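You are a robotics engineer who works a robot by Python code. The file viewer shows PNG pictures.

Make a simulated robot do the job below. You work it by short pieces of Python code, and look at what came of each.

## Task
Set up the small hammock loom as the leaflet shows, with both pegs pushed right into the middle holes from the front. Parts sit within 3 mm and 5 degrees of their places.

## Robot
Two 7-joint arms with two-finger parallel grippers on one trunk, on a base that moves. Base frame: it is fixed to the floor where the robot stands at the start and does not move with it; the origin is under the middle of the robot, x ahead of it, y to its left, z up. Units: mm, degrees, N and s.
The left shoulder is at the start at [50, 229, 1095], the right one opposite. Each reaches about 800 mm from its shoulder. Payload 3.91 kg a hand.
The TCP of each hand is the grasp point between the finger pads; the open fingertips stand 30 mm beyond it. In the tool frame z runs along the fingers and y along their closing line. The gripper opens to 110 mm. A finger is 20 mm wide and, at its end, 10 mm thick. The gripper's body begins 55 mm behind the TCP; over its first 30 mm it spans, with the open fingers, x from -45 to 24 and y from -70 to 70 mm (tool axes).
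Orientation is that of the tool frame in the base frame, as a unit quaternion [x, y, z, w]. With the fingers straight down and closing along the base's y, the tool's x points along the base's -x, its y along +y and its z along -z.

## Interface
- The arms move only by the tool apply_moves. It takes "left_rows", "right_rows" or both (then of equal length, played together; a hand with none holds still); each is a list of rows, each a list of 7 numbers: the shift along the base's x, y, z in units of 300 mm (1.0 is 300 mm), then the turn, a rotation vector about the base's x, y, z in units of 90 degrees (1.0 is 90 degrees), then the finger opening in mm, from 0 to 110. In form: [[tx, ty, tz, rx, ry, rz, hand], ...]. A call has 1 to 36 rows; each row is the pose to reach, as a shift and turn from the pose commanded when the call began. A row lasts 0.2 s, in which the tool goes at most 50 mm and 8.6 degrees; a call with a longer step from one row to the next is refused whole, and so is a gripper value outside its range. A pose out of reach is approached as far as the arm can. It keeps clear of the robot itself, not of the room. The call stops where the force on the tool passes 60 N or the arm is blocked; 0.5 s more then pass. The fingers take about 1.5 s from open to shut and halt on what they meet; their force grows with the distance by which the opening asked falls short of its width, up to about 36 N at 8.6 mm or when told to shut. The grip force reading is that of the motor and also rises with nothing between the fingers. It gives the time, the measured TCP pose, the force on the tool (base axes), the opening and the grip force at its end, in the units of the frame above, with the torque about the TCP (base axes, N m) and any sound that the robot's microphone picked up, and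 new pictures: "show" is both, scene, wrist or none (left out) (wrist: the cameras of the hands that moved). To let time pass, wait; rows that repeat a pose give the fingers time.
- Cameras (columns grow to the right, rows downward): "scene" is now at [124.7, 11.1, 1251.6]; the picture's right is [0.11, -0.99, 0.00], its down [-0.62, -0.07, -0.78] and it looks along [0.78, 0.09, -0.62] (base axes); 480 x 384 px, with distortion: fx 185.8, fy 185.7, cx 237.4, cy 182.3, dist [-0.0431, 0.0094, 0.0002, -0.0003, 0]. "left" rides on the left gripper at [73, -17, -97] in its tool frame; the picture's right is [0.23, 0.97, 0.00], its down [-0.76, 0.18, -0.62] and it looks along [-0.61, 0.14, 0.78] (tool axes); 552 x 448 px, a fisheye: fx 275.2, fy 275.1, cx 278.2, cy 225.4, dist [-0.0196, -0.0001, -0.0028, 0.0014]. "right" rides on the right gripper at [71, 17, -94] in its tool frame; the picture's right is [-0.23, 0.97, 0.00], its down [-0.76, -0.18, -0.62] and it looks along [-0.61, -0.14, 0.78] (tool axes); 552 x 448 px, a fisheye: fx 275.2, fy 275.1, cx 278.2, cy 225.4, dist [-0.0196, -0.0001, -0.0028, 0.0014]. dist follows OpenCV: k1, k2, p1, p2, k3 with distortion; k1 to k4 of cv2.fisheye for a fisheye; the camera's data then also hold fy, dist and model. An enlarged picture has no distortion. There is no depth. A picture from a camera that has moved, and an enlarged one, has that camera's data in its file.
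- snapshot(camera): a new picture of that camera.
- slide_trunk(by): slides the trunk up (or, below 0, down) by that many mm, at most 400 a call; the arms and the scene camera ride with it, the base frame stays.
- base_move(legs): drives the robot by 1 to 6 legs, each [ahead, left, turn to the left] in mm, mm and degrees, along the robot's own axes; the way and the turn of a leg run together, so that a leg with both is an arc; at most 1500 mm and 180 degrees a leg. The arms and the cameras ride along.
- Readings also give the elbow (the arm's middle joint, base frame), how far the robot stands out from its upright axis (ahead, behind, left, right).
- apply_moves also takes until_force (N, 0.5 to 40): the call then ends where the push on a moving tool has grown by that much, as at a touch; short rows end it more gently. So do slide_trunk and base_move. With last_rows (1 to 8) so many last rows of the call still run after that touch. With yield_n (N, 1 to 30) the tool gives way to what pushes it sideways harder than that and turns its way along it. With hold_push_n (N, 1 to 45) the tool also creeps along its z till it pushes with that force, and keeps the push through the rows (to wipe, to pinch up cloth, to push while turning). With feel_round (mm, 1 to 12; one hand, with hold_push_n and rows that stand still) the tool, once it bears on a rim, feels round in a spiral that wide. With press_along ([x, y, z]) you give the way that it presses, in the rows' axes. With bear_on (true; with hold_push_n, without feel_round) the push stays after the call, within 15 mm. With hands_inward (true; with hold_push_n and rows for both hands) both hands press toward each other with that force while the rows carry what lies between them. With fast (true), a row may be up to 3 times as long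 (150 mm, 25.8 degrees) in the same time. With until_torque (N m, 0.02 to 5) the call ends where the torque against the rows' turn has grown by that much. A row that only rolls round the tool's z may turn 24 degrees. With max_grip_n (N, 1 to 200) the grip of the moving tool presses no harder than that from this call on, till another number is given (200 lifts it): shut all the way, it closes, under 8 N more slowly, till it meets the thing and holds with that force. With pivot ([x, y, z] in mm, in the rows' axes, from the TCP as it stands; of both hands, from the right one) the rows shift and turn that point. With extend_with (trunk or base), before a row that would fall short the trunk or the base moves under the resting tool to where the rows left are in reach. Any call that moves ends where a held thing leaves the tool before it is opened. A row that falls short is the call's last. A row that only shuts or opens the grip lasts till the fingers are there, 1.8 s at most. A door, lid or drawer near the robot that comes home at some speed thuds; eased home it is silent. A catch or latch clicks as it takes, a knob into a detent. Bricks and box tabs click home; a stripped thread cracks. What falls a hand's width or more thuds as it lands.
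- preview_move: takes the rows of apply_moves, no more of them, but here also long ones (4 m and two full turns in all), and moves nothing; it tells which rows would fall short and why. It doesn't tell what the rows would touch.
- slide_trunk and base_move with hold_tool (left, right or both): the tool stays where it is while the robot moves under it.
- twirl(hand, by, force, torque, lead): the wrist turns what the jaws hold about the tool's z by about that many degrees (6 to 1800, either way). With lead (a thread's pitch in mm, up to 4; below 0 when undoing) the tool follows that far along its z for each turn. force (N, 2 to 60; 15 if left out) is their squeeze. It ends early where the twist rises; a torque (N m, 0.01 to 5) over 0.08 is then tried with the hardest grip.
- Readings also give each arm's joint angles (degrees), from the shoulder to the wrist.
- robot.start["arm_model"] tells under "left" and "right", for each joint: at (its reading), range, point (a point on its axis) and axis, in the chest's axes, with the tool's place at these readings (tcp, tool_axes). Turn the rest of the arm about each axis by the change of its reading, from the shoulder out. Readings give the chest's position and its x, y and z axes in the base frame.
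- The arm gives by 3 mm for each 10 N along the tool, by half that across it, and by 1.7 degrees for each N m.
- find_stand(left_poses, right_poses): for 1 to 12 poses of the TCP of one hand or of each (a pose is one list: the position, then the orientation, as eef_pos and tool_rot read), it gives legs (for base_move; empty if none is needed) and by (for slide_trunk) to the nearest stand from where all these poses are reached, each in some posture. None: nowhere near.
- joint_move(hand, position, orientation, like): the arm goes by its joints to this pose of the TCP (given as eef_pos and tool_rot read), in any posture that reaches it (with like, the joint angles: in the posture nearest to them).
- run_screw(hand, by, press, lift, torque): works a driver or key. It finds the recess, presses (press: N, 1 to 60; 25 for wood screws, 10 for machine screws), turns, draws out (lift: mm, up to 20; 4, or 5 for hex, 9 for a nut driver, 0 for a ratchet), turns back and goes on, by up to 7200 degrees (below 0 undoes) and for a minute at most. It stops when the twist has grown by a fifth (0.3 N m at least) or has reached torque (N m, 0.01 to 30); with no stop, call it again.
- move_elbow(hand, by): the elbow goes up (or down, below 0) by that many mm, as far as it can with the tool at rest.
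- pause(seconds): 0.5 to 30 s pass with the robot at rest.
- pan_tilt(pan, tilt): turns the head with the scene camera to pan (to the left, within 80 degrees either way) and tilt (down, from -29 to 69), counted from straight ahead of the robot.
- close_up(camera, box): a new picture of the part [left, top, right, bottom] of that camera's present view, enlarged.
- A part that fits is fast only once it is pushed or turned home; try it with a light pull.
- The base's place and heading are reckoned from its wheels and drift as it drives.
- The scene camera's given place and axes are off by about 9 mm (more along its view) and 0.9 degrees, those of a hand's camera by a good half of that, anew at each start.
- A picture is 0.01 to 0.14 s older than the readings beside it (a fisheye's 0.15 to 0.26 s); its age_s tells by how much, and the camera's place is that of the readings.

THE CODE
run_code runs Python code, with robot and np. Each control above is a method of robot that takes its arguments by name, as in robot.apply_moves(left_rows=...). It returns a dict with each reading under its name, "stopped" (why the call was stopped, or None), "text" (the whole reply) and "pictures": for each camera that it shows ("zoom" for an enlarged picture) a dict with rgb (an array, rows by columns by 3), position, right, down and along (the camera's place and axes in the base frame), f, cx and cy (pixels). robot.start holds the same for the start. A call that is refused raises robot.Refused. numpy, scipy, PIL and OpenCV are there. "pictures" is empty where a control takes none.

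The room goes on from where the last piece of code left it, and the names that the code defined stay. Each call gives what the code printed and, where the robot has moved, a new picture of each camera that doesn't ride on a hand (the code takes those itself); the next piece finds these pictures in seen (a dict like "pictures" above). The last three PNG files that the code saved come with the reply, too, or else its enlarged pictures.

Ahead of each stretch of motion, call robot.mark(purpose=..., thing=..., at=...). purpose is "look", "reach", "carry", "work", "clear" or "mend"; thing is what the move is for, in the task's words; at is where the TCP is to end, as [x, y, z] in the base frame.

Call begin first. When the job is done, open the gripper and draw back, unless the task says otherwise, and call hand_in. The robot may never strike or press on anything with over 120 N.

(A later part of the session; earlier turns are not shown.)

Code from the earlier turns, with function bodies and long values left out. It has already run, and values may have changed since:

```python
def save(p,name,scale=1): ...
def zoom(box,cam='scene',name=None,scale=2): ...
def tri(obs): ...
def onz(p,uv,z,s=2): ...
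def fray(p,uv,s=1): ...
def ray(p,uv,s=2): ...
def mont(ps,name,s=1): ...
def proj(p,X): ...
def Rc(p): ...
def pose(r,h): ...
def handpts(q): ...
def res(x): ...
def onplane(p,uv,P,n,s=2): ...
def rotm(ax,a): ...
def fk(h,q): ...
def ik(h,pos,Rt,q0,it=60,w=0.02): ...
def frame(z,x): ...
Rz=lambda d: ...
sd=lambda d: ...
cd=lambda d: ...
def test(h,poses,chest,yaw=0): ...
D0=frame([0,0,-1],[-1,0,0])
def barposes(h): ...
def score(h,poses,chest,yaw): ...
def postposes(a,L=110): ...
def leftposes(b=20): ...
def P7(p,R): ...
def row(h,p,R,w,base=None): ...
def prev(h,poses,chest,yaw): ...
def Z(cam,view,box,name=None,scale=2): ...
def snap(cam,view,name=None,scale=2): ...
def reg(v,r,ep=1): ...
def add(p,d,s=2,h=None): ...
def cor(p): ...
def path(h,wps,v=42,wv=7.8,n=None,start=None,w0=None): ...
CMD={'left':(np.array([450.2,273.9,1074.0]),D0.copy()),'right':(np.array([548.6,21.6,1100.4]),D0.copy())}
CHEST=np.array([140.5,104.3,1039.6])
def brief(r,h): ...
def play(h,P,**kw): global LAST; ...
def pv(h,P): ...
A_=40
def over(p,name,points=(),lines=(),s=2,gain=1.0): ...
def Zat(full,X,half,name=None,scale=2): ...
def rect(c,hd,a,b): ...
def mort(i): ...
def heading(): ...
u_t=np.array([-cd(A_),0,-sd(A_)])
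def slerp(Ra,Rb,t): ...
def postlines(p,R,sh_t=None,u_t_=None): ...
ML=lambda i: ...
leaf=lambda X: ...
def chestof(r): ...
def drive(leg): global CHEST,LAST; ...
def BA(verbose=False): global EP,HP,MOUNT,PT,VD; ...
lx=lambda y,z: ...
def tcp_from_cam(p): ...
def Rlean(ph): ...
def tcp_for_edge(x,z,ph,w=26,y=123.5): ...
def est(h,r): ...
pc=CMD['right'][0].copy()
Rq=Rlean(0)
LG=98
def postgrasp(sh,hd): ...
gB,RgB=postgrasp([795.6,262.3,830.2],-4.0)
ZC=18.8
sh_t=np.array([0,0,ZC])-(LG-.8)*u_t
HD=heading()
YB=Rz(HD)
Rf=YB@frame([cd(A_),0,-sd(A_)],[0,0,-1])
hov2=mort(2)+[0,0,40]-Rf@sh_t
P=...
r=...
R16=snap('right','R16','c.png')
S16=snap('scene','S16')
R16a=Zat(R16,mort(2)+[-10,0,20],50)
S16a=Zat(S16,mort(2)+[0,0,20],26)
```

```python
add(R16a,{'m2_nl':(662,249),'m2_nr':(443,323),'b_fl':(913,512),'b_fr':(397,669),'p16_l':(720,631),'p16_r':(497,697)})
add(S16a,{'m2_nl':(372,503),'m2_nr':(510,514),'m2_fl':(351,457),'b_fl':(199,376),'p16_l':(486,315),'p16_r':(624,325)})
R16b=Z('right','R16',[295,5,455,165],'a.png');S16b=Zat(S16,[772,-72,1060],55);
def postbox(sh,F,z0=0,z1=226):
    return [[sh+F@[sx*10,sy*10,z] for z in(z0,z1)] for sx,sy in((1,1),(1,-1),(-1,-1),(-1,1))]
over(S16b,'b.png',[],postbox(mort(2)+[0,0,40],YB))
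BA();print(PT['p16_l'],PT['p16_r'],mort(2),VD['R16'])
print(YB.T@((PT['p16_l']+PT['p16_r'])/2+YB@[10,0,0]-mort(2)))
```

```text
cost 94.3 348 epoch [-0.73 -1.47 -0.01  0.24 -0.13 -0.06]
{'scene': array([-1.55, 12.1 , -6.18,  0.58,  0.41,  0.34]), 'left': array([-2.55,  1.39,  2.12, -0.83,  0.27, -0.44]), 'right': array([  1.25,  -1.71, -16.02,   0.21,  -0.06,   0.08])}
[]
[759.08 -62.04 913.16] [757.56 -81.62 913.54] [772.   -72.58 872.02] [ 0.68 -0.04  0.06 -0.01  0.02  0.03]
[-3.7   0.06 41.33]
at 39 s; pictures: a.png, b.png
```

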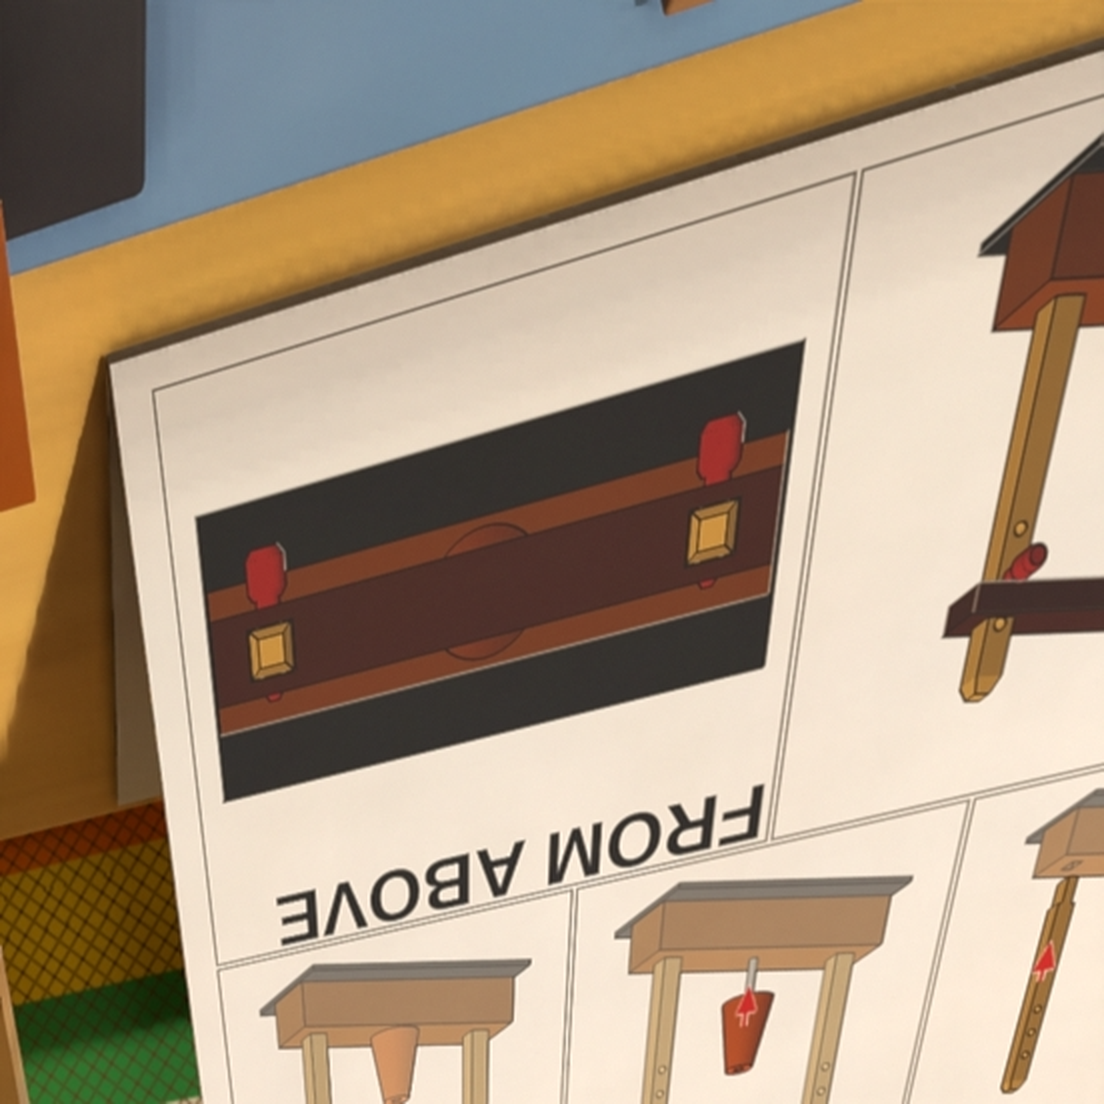

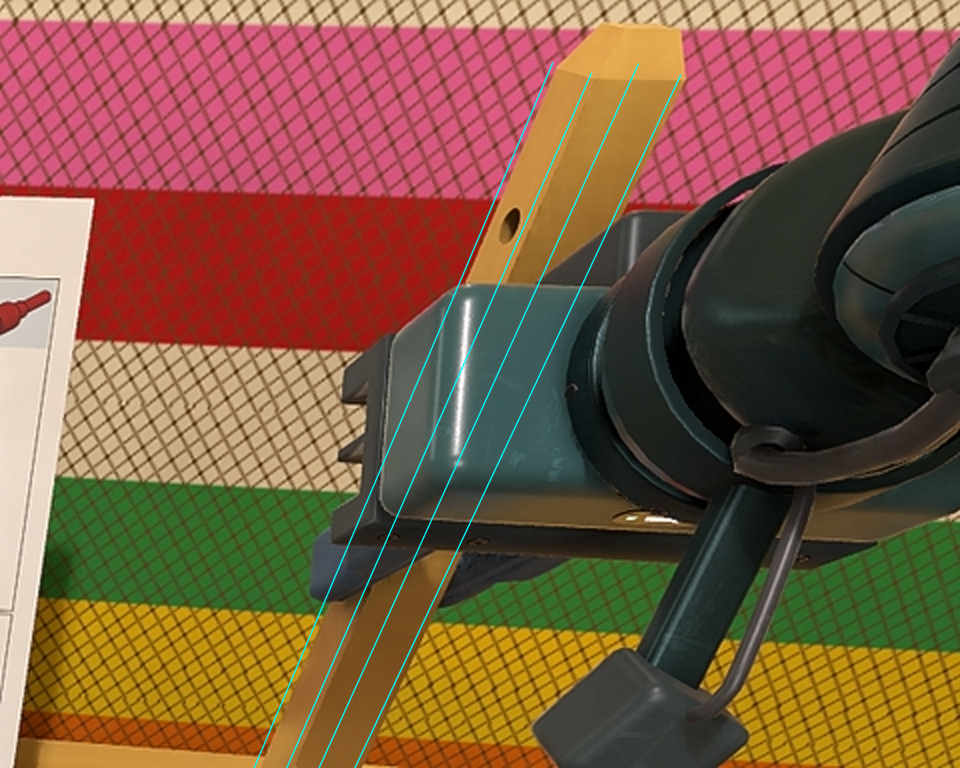

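```python
Rf2=rotm(YB[:,1],np.radians(-0.4))@Rf
pc=CMD['right'][0]+YB@[2.3,0,-9.3]
r=play('right',path('right',[(pc,Rf2,0)],v=6))
for v in('R17','S17'):reg(v,r,2)
R17=snap('right','R17');S17=snap('scene','S17')
R17a=Zat(R17,mort(2)+[-10,0,10],40);over(R17a,'a.png',gain=1.6)
S17a=Zat(S17,mort(2)+[0,0,10],16);over(S17a,'b.png',gain=1.4)
```

```text
right stopped: None pos [ 759.5  -72.4 1013.6] d [-0.6  -1.    1.16] drot [ 0.02 -0.32 -0.15] F [-1.6, 0.5, 5.7] M [-0.07, 0.1, 0.03] w 19.6 22.2 
  q [115.0, 56.3, -103.0, 109.6, -118.5, 65.7, -116.2] elbow [414.0, -291.3, 1114.4] chest [191.5, 188.3, 1037.6] fk [ 759.95  -71.51 1015.75] t 39.7
  > right joints allow a turn about the tool's z of: [300.0, -60.0]
  > stops so far: 1
at 40 s; pictures: scene, a.png, b.png
```

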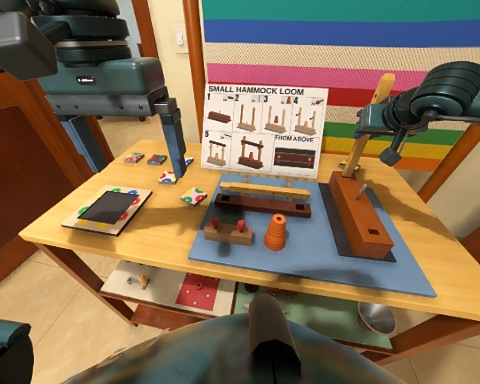

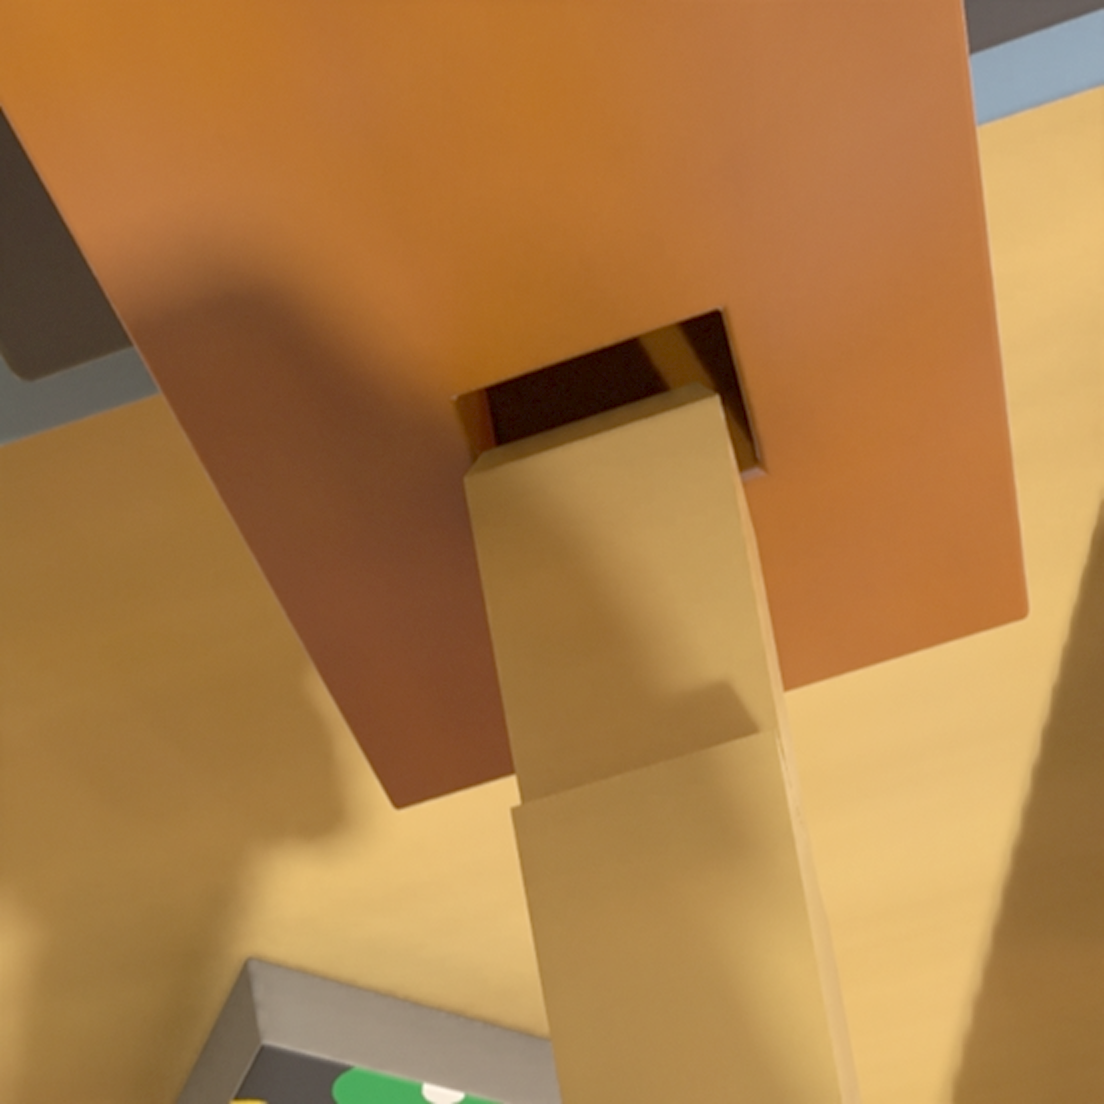

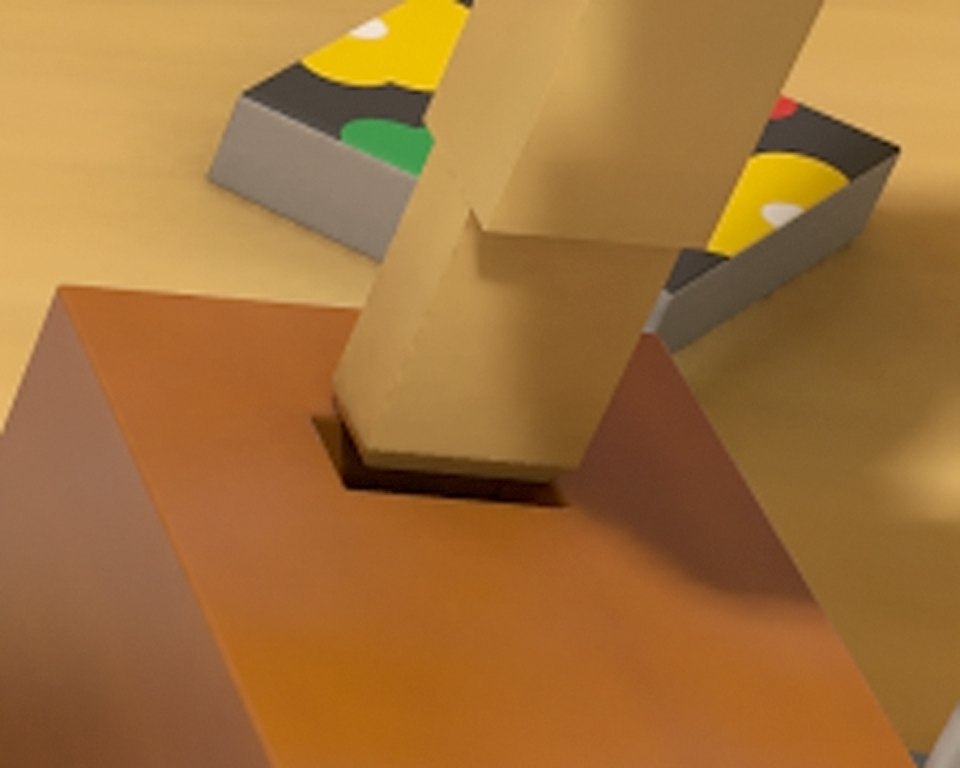

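```python
def rel(p,uv,dz,i=2): return YB.T@(onz(cor(p),uv,mort(i)[2]+dz)-mort(i))
print('R mort',[rel(R17a,uv,0) for uv in((724,306),(451,398),(768,473))])
print('R tip',[rel(R17a,uv,0) for uv in((697,385),(487,452))])
for dz in(2,3,4):print('R cham',dz,[rel(R17a,uv,dz) for uv in((719,394),(464,477))],'S',[rel(S17a,uv,dz) for uv in((364,451),(580,466))])
for dz in(29,30,31,32):print('R sh',dz,[rel(R17a,uv,dz) for uv in((775,730),(511,808))],'S',[rel(S17a,uv,dz) for uv in((484,232),(707,250))])
print('S mort',[rel(S17a,uv,0) for uv in((345,489),(569,507),(311,416))])
```

```text
R mort [array([-6.04, 10.58,  0.  ]), array([ -6.06, -10.35,   0.  ]), array([ 7.41, 10.77,  0.  ])]
R tip [array([-1.14,  7.23,  0.  ]), array([-1.35, -9.35,  0.  ])]
R cham 2 [array([-1.93,  8.78,  2.  ]), array([ -2.04, -11.3 ,   2.  ])] S [array([-2.07,  7.91,  2.  ]), array([ -1.45, -12.83,   2.  ])]
R cham 3 [array([-2.93,  8.85,  3.  ]), array([ -3.04, -11.09,   3.  ])] S [array([-3.59,  8.67,  3.  ]), array([ -2.97, -12.01,   3.  ])]
R cham 4 [array([-3.92,  8.92,  4.  ]), array([ -4.03, -10.88,   4.  ])] S [array([-5.11,  9.43,  4.  ]), array([ -4.5 , -11.18,   4.  ])]
R sh 29 [array([-3.36,  8.46, 29.  ]), array([ -3.58, -11.91,  29.  ])] S [array([-2.55,  5.95, 29.  ]), array([ -2.57, -14.52,  29.  ])]
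R sh 30 [array([-4.57,  8.55, 30.  ]), array([ -4.78, -11.64,  30.  ])] S [array([-4.21,  6.79, 30.  ]), array([ -4.23, -13.61,  30.  ])]
R sh 31 [array([-5.78,  8.64, 31.  ]), array([ -5.99, -11.38,  31.  ])] S [array([-5.87,  7.63, 31.  ]), array([ -5.89, -12.7 ,  31.  ])]
R sh 32 [array([-6.99,  8.73, 32.  ]), array([ -7.2 , -11.11,  32.  ])] S [array([-7.53,  8.47, 32.  ]), array([ -7.55, -11.79,  32.  ])]
S mort [array([-6.25, 10.23,  0.  ]), array([ -6.02, -11.09,   0.  ]), array([6.63, 9.94, 0.  ])]
at 40 s; pictures: none, as the robot has not moved
```

```python
robot.mark(purpose='work',thing='first post',at=[757.5,-71,981])
pc=CMD['right'][0]
p1=pc+YB@[-2.4,1.2,2.8]
r=play('right',[(pc+[-.3,0,3],Rf2,0),(p1,Rf,0)])
r=play('right',[(p1-[0,0,d],Rf,0) for d in(2,4,6,9,13,17,21,25,28,31,33,35,37)],until_force=8)
for v in('R18','S18'):reg(v,r,2)
R18=snap('right','R18');S18=snap('scene','S18')
R18a=Zat(R18,mort(2)+[-10,0,10],40);over(R18a,'a.png',gain=1.6)
S18a=Zat(S18,mort(2)+[0,0,10],16);over(S18a,'b.png',gain=1.4)
```

```text
right stopped: None pos [ 757.6  -69.6 1013.9] d [-0.16  0.48 -1.34] drot [-0.03 -0.21 -0.05] F [-0.2, 1.4, -0.3] M [0.01, 0.01, 0.01] w 19.6 21.0 
  q [115.2, 56.1, -102.9, 109.8, -117.8, 66.4, -116.3] elbow [414.5, -290.0, 1114.1] chest [192.0, 188.2, 1037.4] fk [ 757.48  -69.66 1015.73] t 40.4
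  > right joints allow a turn about the tool's z of: [300.0, -60.0]
  > stops so far: 1
right stopped: stopped in row 13 (right hand): the force on the tool changed by as much as was asked; the commanded pose now lies on the row's line, as far along as the tool got pos [759.  -69.5 982.2] d [1.24 0.58 3.96] drot [ 0.12 -0.06 -0.1 ] F [0.0, 0.8, 0.1] M [-0.01, -0.02, -0.03] w 19.6 21.7 
  q [111.6, 56.9, -104.0, 111.3, -122.3, 64.2, -113.4] elbow [417.4, -290.7, 1101.1] chest [191.9, 188.2, 1037.4] fk [757.83 -70.07 984.59] t 43.9
  > right joints allow a turn about the tool's z of: [330.0, -60.0]
  > stops so far: 1
  > stopped in row 13 (right hand): the force on the tool changed by as much as was asked; the commanded pose now lies on the row's line, as far along as the tool got
at 44 s; pictures: scene, a.png, b.png
```

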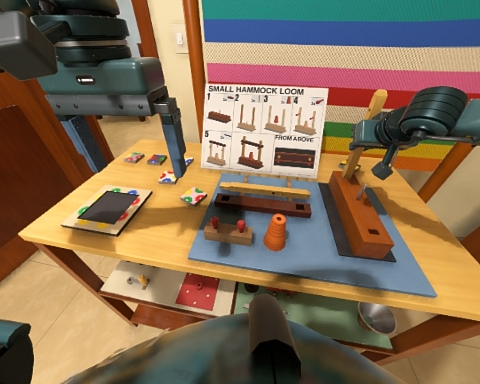

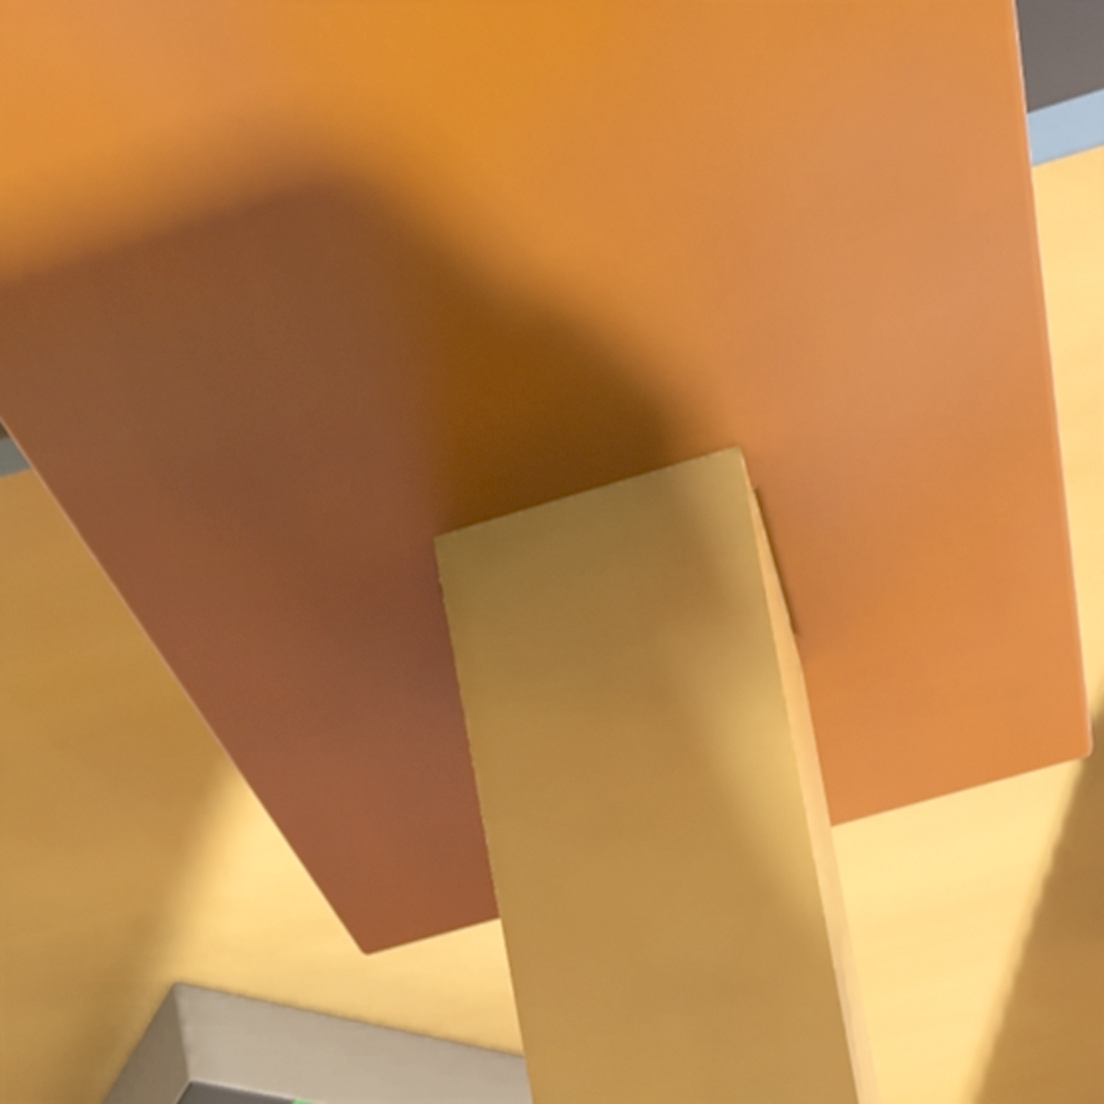

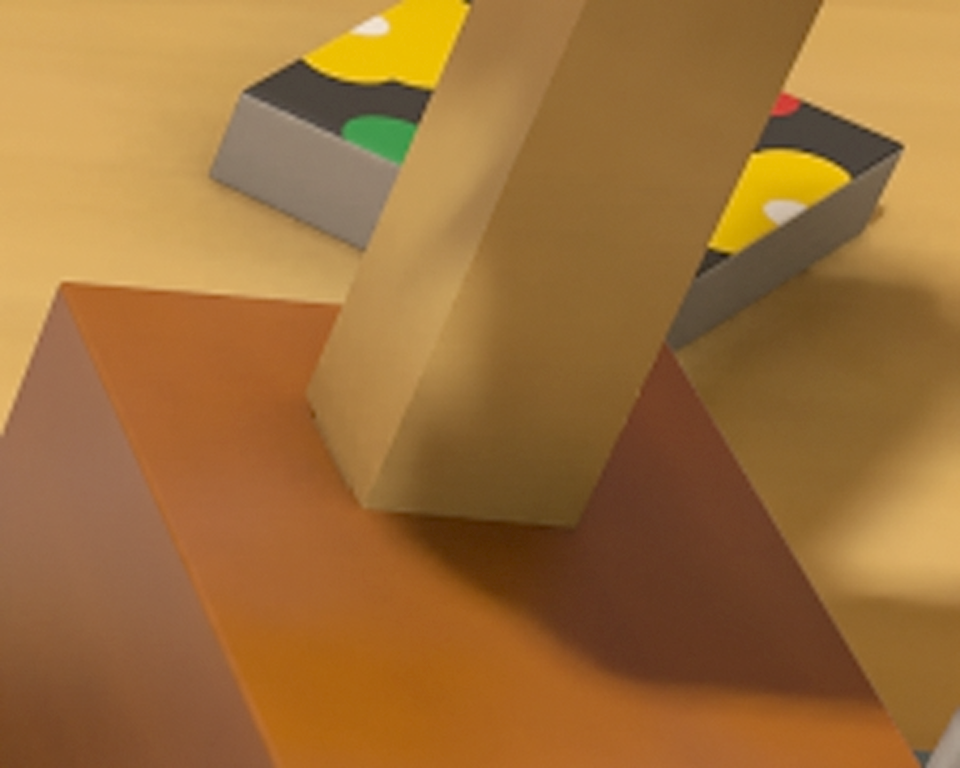

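```python
CMD['right']=(np.array([p1[0],p1[1],983.6]),Rf);pc=CMD['right'][0].copy()
r=play('right',[(pc-[0,0,2],Rf,0),(pc-[0,0,4],Rf,0)])
r=play('right',[(pc-[0,0,1],Rf,0),(pc+[0,0,1.5],Rf,0)])
reg('R19',r,2);R19a=Z('right','R19',[206,5,286,85]);S19a=Zat(S18,mort(2)+[0,0,10],16);mont([R19a,S19a],'a.png',1.5)
```

```text
right stopped: None pos [757.2 -69.8 981.5] d [-0.56  0.28  1.9 ] drot [ 0.01 -0.31 -0.15] F [-1.0, -2.0, 8.9] M [-0.12, 0.05, 0.01] w 19.6 22.3 
  q [111.4, 57.0, -103.9, 111.5, -122.8, 64.2, -113.1] elbow [417.4, -290.7, 1101.1] chest [191.9, 186.7, 1038.5] fk [757.72 -70.18 984.26] t 44.6
  > right joints allow a turn about the tool's z of: [330.0, -60.0]
  > stops so far: 1
right stopped: None pos [758.1 -71.  982.3] d [ 0.34 -0.92 -2.8 ] drot [-0.09 -0.05 -0.2 ] F [0.8, -1.5, -1.0] M [-0.14, -0.05, 0.03] w 19.6 21.5 
  q [111.5, 56.8, -103.8, 111.3, -122.4, 64.5, -113.4] elbow [415.2, -291.0, 1097.7] chest [192.9, 187.4, 1036.5] fk [757.83 -69.84 985.07] t 45.4
  > right joints allow a turn about the tool's z of: [300.0, -60.0]
  > stops so far: 1
at 45 s; pictures: scene, a.png
```

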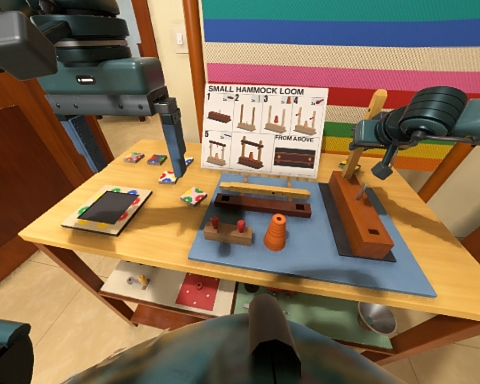

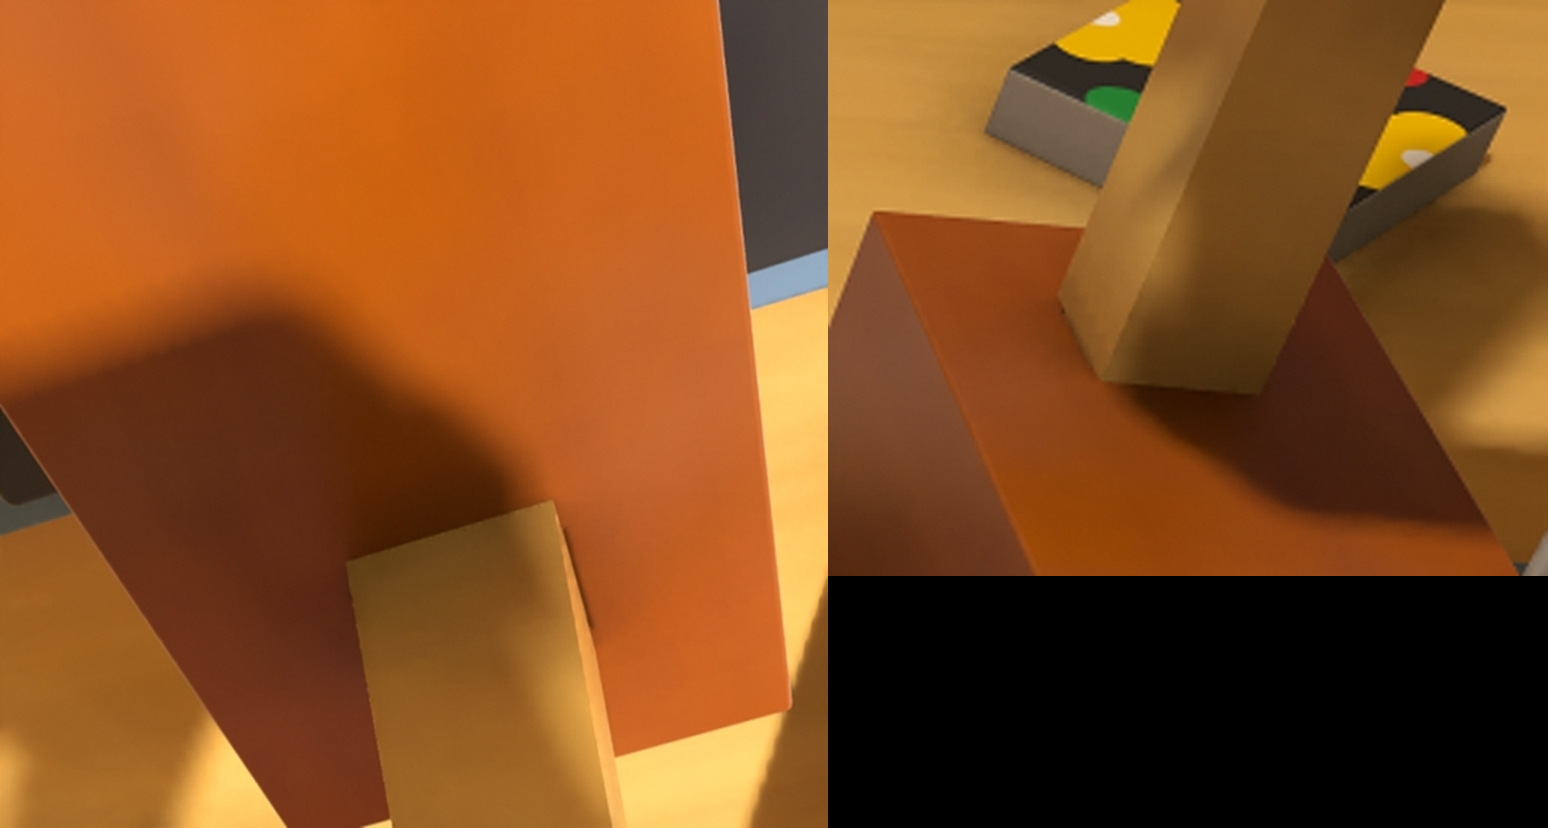

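```python
r=play('right',[(pc+[0,-.4,3.5],Rf,0)])
reg('R19',r,2);R19a=Z('right','R19',[206,5,286,85]);S19a=Zat(S18,mort(2)+[0,0,10],16);mont([R19a,S19a],'a.png',1.5)
```

```text
right stopped: None pos [758.4 -69.9 984.3] d [ 0.64  0.58 -2.8 ] drot [-0.03  0.05 -0.05] F [-0.1, -0.8, 0.3] M [-0.1, 0.01, 0.01] w 19.6 21.5 
  q [111.7, 56.8, -103.7, 111.1, -121.9, 64.6, -113.7] elbow [412.8, -289.1, 1104.1] chest [192.9, 187.4, 1036.6] fk [757.96 -70.36 986.73] t 46.0
  > right joints allow a turn about the tool's z of: [300.0, -60.0]
  > stops so far: 1
at 46 s; pictures: scene, a.png
```

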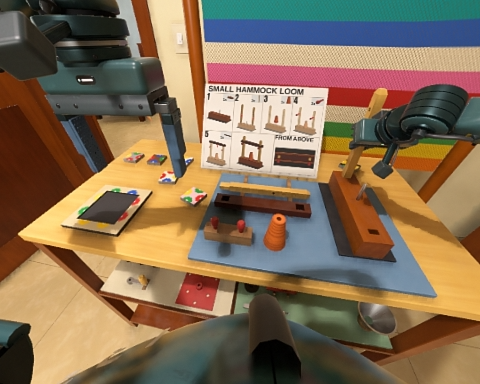

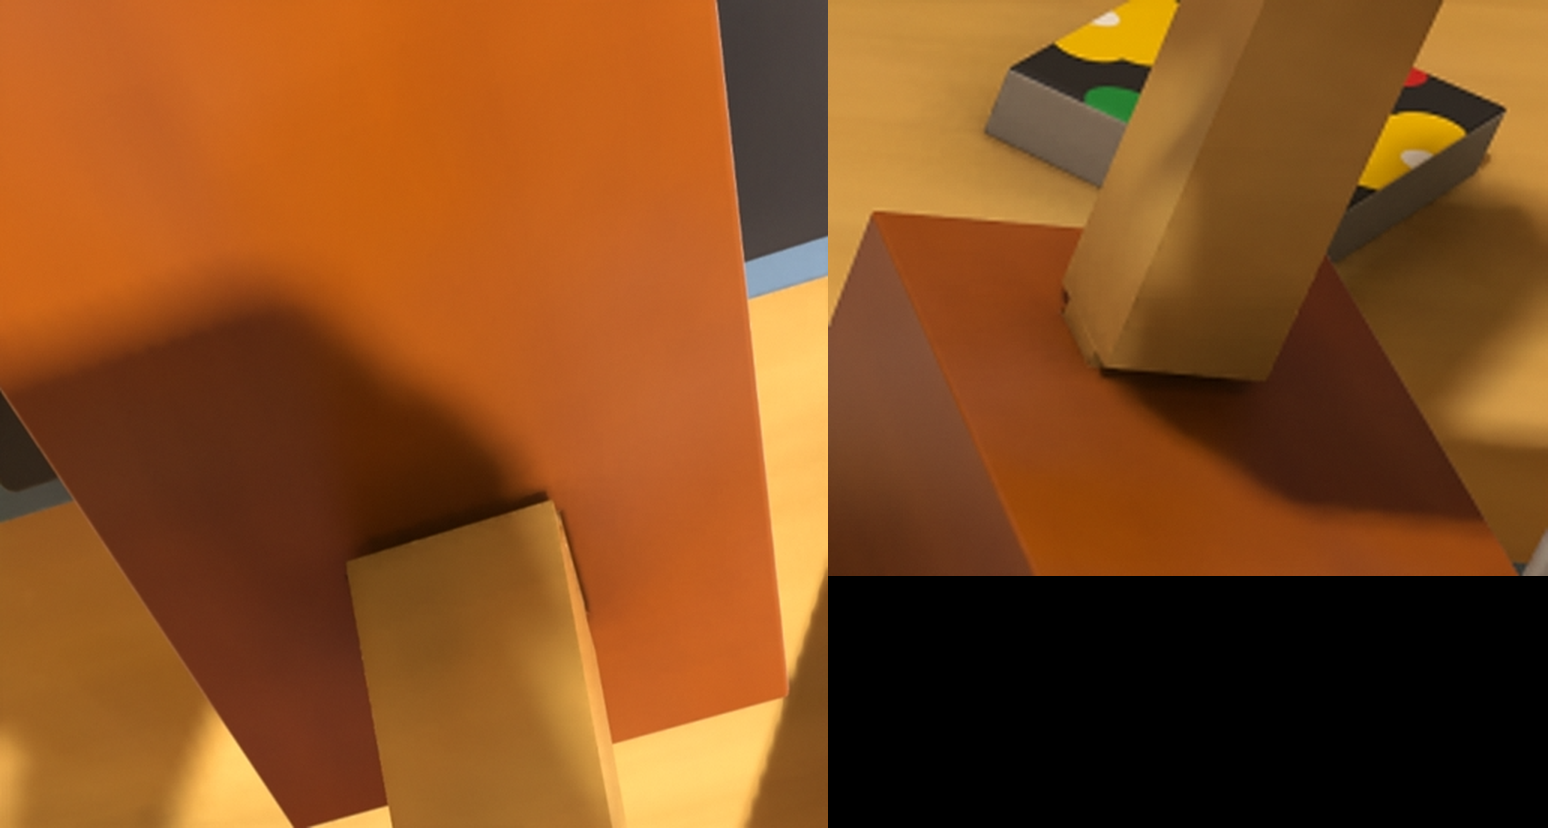

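```python
r=play('right',[(pc+[0,-.6,d],Rf,0) for d in(1,-2,-5,-8)])
PRESS=r
if 'click' not in r['text']:
    robot.mark(purpose='clear',thing='first post',at=[712,-68,1020])
    r=play('right',[(pc+[0,-.6,-2],Rf,0),(pc+[0,-.6,0],Rf,0),(pc+[0,-.6,0],Rf,40)])
    r=play('right',path('right',[(pc+YB@[-45,0,36],Rf,40)],v=25))
def leftposes(b=20):
    Rc_=YB@frame([0,-sd(30),-cd(30)],[0,-1,0]);Rp=YB@frame([sd(b),-cd(b),0],[-1,0,0]);Rk=frame([sd(b),0,-cd(b)],[-1,0,0])
    return [('cone',[571,148,890],Rc_),('coneup',[672,-58,1010],Rc_),('conedn',[672,-58,950],Rc_),('peg1',[563,216,880],Rk),('ins2',[768,-20,1032],Rp),('peg2',[567,276,880],Rk),('ins1',[569,-10,1032],Rp)]
def Aposes(a,L):
    Rg=YB@frame([0,sd(a),-cd(a)],[0,1,0]);R_=YB@frame([cd(a),0,-sd(a)],[0,0,-1])
    return [('pre',[730,235-L,900],Rg),('gA',[734,255-L,844],Rg),('M1up',[559,-62,884+L+42],R_),('M1',[559,-62,884+L],R_),('M1back',[526,-62,884+L+55],R_)]
out=[]
for cx in (100,115,130,145):
    for cy in (40,70,100,130):
      for cz in (990,1038):
        a=score('right',Aposes(43,101),np.array([cx,cy,cz]),0);b=score('left',leftposes(25),np.array([cx,cy,cz]),0);c=score('right',barposes('right'),np.array([cx,cy,1160]),0)
        out.append((min(a+b+c),cx,cy,cz,a,b,c))
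out.sort(key=lambda o:-o[0])
for o in out[:16]:print(o)
```

```text
right stopped: None pos [757.3 -70.8 982.3] d [-0.46 -0.12  6.7 ] drot [-0.   -0.82 -0.15] F [0.0, -1.2, 14.0] M [-0.11, -0.02, 0.0] w 19.6 22.0 
  q [111.0, 57.2, -103.7, 111.7, -123.5, 64.1, -112.9] elbow [414.7, -290.6, 1097.5] chest [191.3, 188.4, 1038.1] fk [757.89 -70.81 983.39] t 47.1
  > right joints allow a turn about the tool's z of: [330.0, -70.0]
  > stops so far: 1
right stopped: None pos [757.2 -69.3 981. ] d [-0.56  1.38 -2.6 ] drot [ 0.12 -0.16 -0.1 ] F [0.1, 0.8, 0.4] M [0.01, 0.01, -0.02] w 39.7 0.0 
  q [111.1, 56.9, -103.6, 111.4, -122.7, 64.5, -113.2] elbow [417.2, -291.6, 1097.0] chest [191.8, 187.1, 1035.8] fk [757.69 -70.02 983.4 ] t 48.2
  > right joints allow a turn about the tool's z of: [330.0, -60.0]
  > stops so far: 1
right stopped: None pos [ 711.6  -68.6 1017.5] d [-1.22 -0.78 -2.1 ] drot [ 0.18 -0.06  0.05] F [-0.8, -0.1, -0.2] M [0.02, -0.01, 0.0] w 39.7 0.0 
  q [116.1, 61.4, -100.4, 119.8, -117.9, 71.4, -113.3] elbow [392.3, -302.6, 1104.7] chest [191.7, 187.1, 1035.9] fk [ 711.85  -68.64 1018.31] t 49.4
  > right joints allow a turn about the tool's z of: [290.0, -60.0]
  > stops so far: 1
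(8, 145, 70, 990, [33, 29, 15, 10, 11], [35, 18, 21, 16, 35, 15, 22], [8, 15, 24])
(8, 145, 100, 990, [38, 34, 13, 8, 9], [37, 10, 15, 18, 31, 15, 25], [15, 14, 23])
(6, 130, 100, 1038, [35, 31, 10, 7, 6], [39, 11, 14, 20, 27, 17, 27], [12, 14, 23])
(5, 115, 100, 1038, [32, 27, 13, 10, 8], [43, 5, 10, 23, 24, 20, 31], [8, 13, 22])
(5, 130, 100, 990, [35, 31, 15, 11, 11], [40, 5, 11, 21, 28, 19, 28], [12, 14, 23])
(5, 145, 70, 1038, [33, 29, 9, 6, 5], [34, 20, 23, 15, 34, 13, 21], [8, 15, 24])
(4, 130, 70, 990, [30, 26, 17, 13, 13], [39, 14, 18, 19, 32, 18, 25], [4, 14, 23])
(4, 130, 70, 1038, [30, 25, 12, 9, 8], [38, 18, 20, 18, 31, 16, 25], [4, 14, 23])
(3, 145, 100, 1038, [38, 34, 7, 4, 3], [35, 14, 16, 17, 30, 14, 24], [15, 14, 23])
(2, 145, 130, 1038, [42, 38, 6, 3, 2], [37, 6, 9, 19, 26, 16, 22], [21, 14, 22])
(0, 130, 130, 1038, [40, 35, 9, 5, 4], [41, 0, 6, 22, 23, 19, 25], [19, 13, 22])
(0, 145, 130, 990, [42, 39, 11, 7, 8], [39, 0, 7, 21, 26, 17, 24], [21, 14, 22])
(-7, 100, 100, 1038, [28, 22, 16, 13, 11], [45, -7, 4, 26, 21, 24, 34], [2, 13, 22])
(-7, 115, 100, 990, [32, 28, 18, 13, 14], [43, -7, 7, 24, 25, 22, 31], [8, 13, 22])
(-24, 145, 40, 990, [28, 24, 17, 13, 14], [35, 24, 27, 15, 39, 14, 20], [-24, 15, 24])
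(-24, 145, 40, 1038, [28, 23, 12, 9, 8], [33, 26, 28, 13, 35, 13, 19], [-24, 15, 24])
at 49 s; pictures: scene
```

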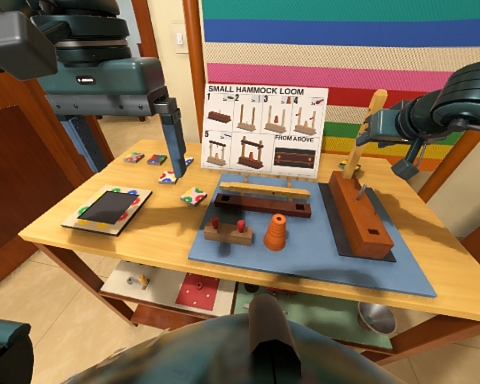

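```python
CHEST=np.array([191.8,187.2,1036.0])
robot.mark(purpose='reach',thing='second post',at=[734,155,844])
CMD['right']=(CMD['right'][0]+[-.8,-.5,-2.2],Rf);CMD['left']=(np.array([501.5,356.4,1071.5]),D0.copy())
r=drive([-62,-95,0]);CUR=3
for v in('R20','S20','L20'):reg(v,r,3)
S20=snap('scene','S20');R20=snap('right','R20');L20=snap('left','L20','c.png')
S20a=Zat(S20,[680,-65,880],62);over(S20a,'a.png',[PT[k] for k in PT if k[:2] in('m1','b_','pi','pl')])
S20b=Zat(S20,[680,170,840],55);over(S20b,'b.png',[PT[k] for k in PT if k[:2] in('h1','As','ba','bl','br','co','pe','lf')])
```

```text
None [ 128.3   90.4 1037.4] [[1.0, -0.0048, -0.0002], [0.0048, 1.0, -0.0002], [0.0002, 0.0002, 1.0]] [131.5, 92.9, -0.4]
left stopped: None pos [ 437.7  258.4 1073.8] d [-0.15 -0.6   1.15] drot [ 0.   -0.11 -0.23] F [0.5, -0.3, -0.2] M [-0.01, 0.01, -0.02] w 109.7 0.1 
  q [109.7, 44.3, -64.8, 117.9, -56.4, 115.5, -95.3] elbow [397.3, 521.5, 1124.5] chest [128.3, 90.4, 1037.4] fk [ 437.59  259.67 1071.9 ] t 51.0
  > stops so far: 1
right stopped: None pos [ 647.8 -167.4 1016.2] d [-0.36 -1.14 -0.6 ] drot [ 0.11 -0.21 -0.36] F [-0.7, 0.9, -0.8] M [0.0, 0.02, 0.03] w 39.7 0.1 
  q [116.1, 61.3, -100.4, 119.7, -117.9, 71.4, -113.3] elbow [330.7, -400.4, 1107.9] chest [128.3, 90.4, 1037.4] fk [ 648.9  -165.21 1014.9 ] t 51.0
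  > stops so far: 1
at 51 s; pictures: scene, c.png, a.png, b.png
```

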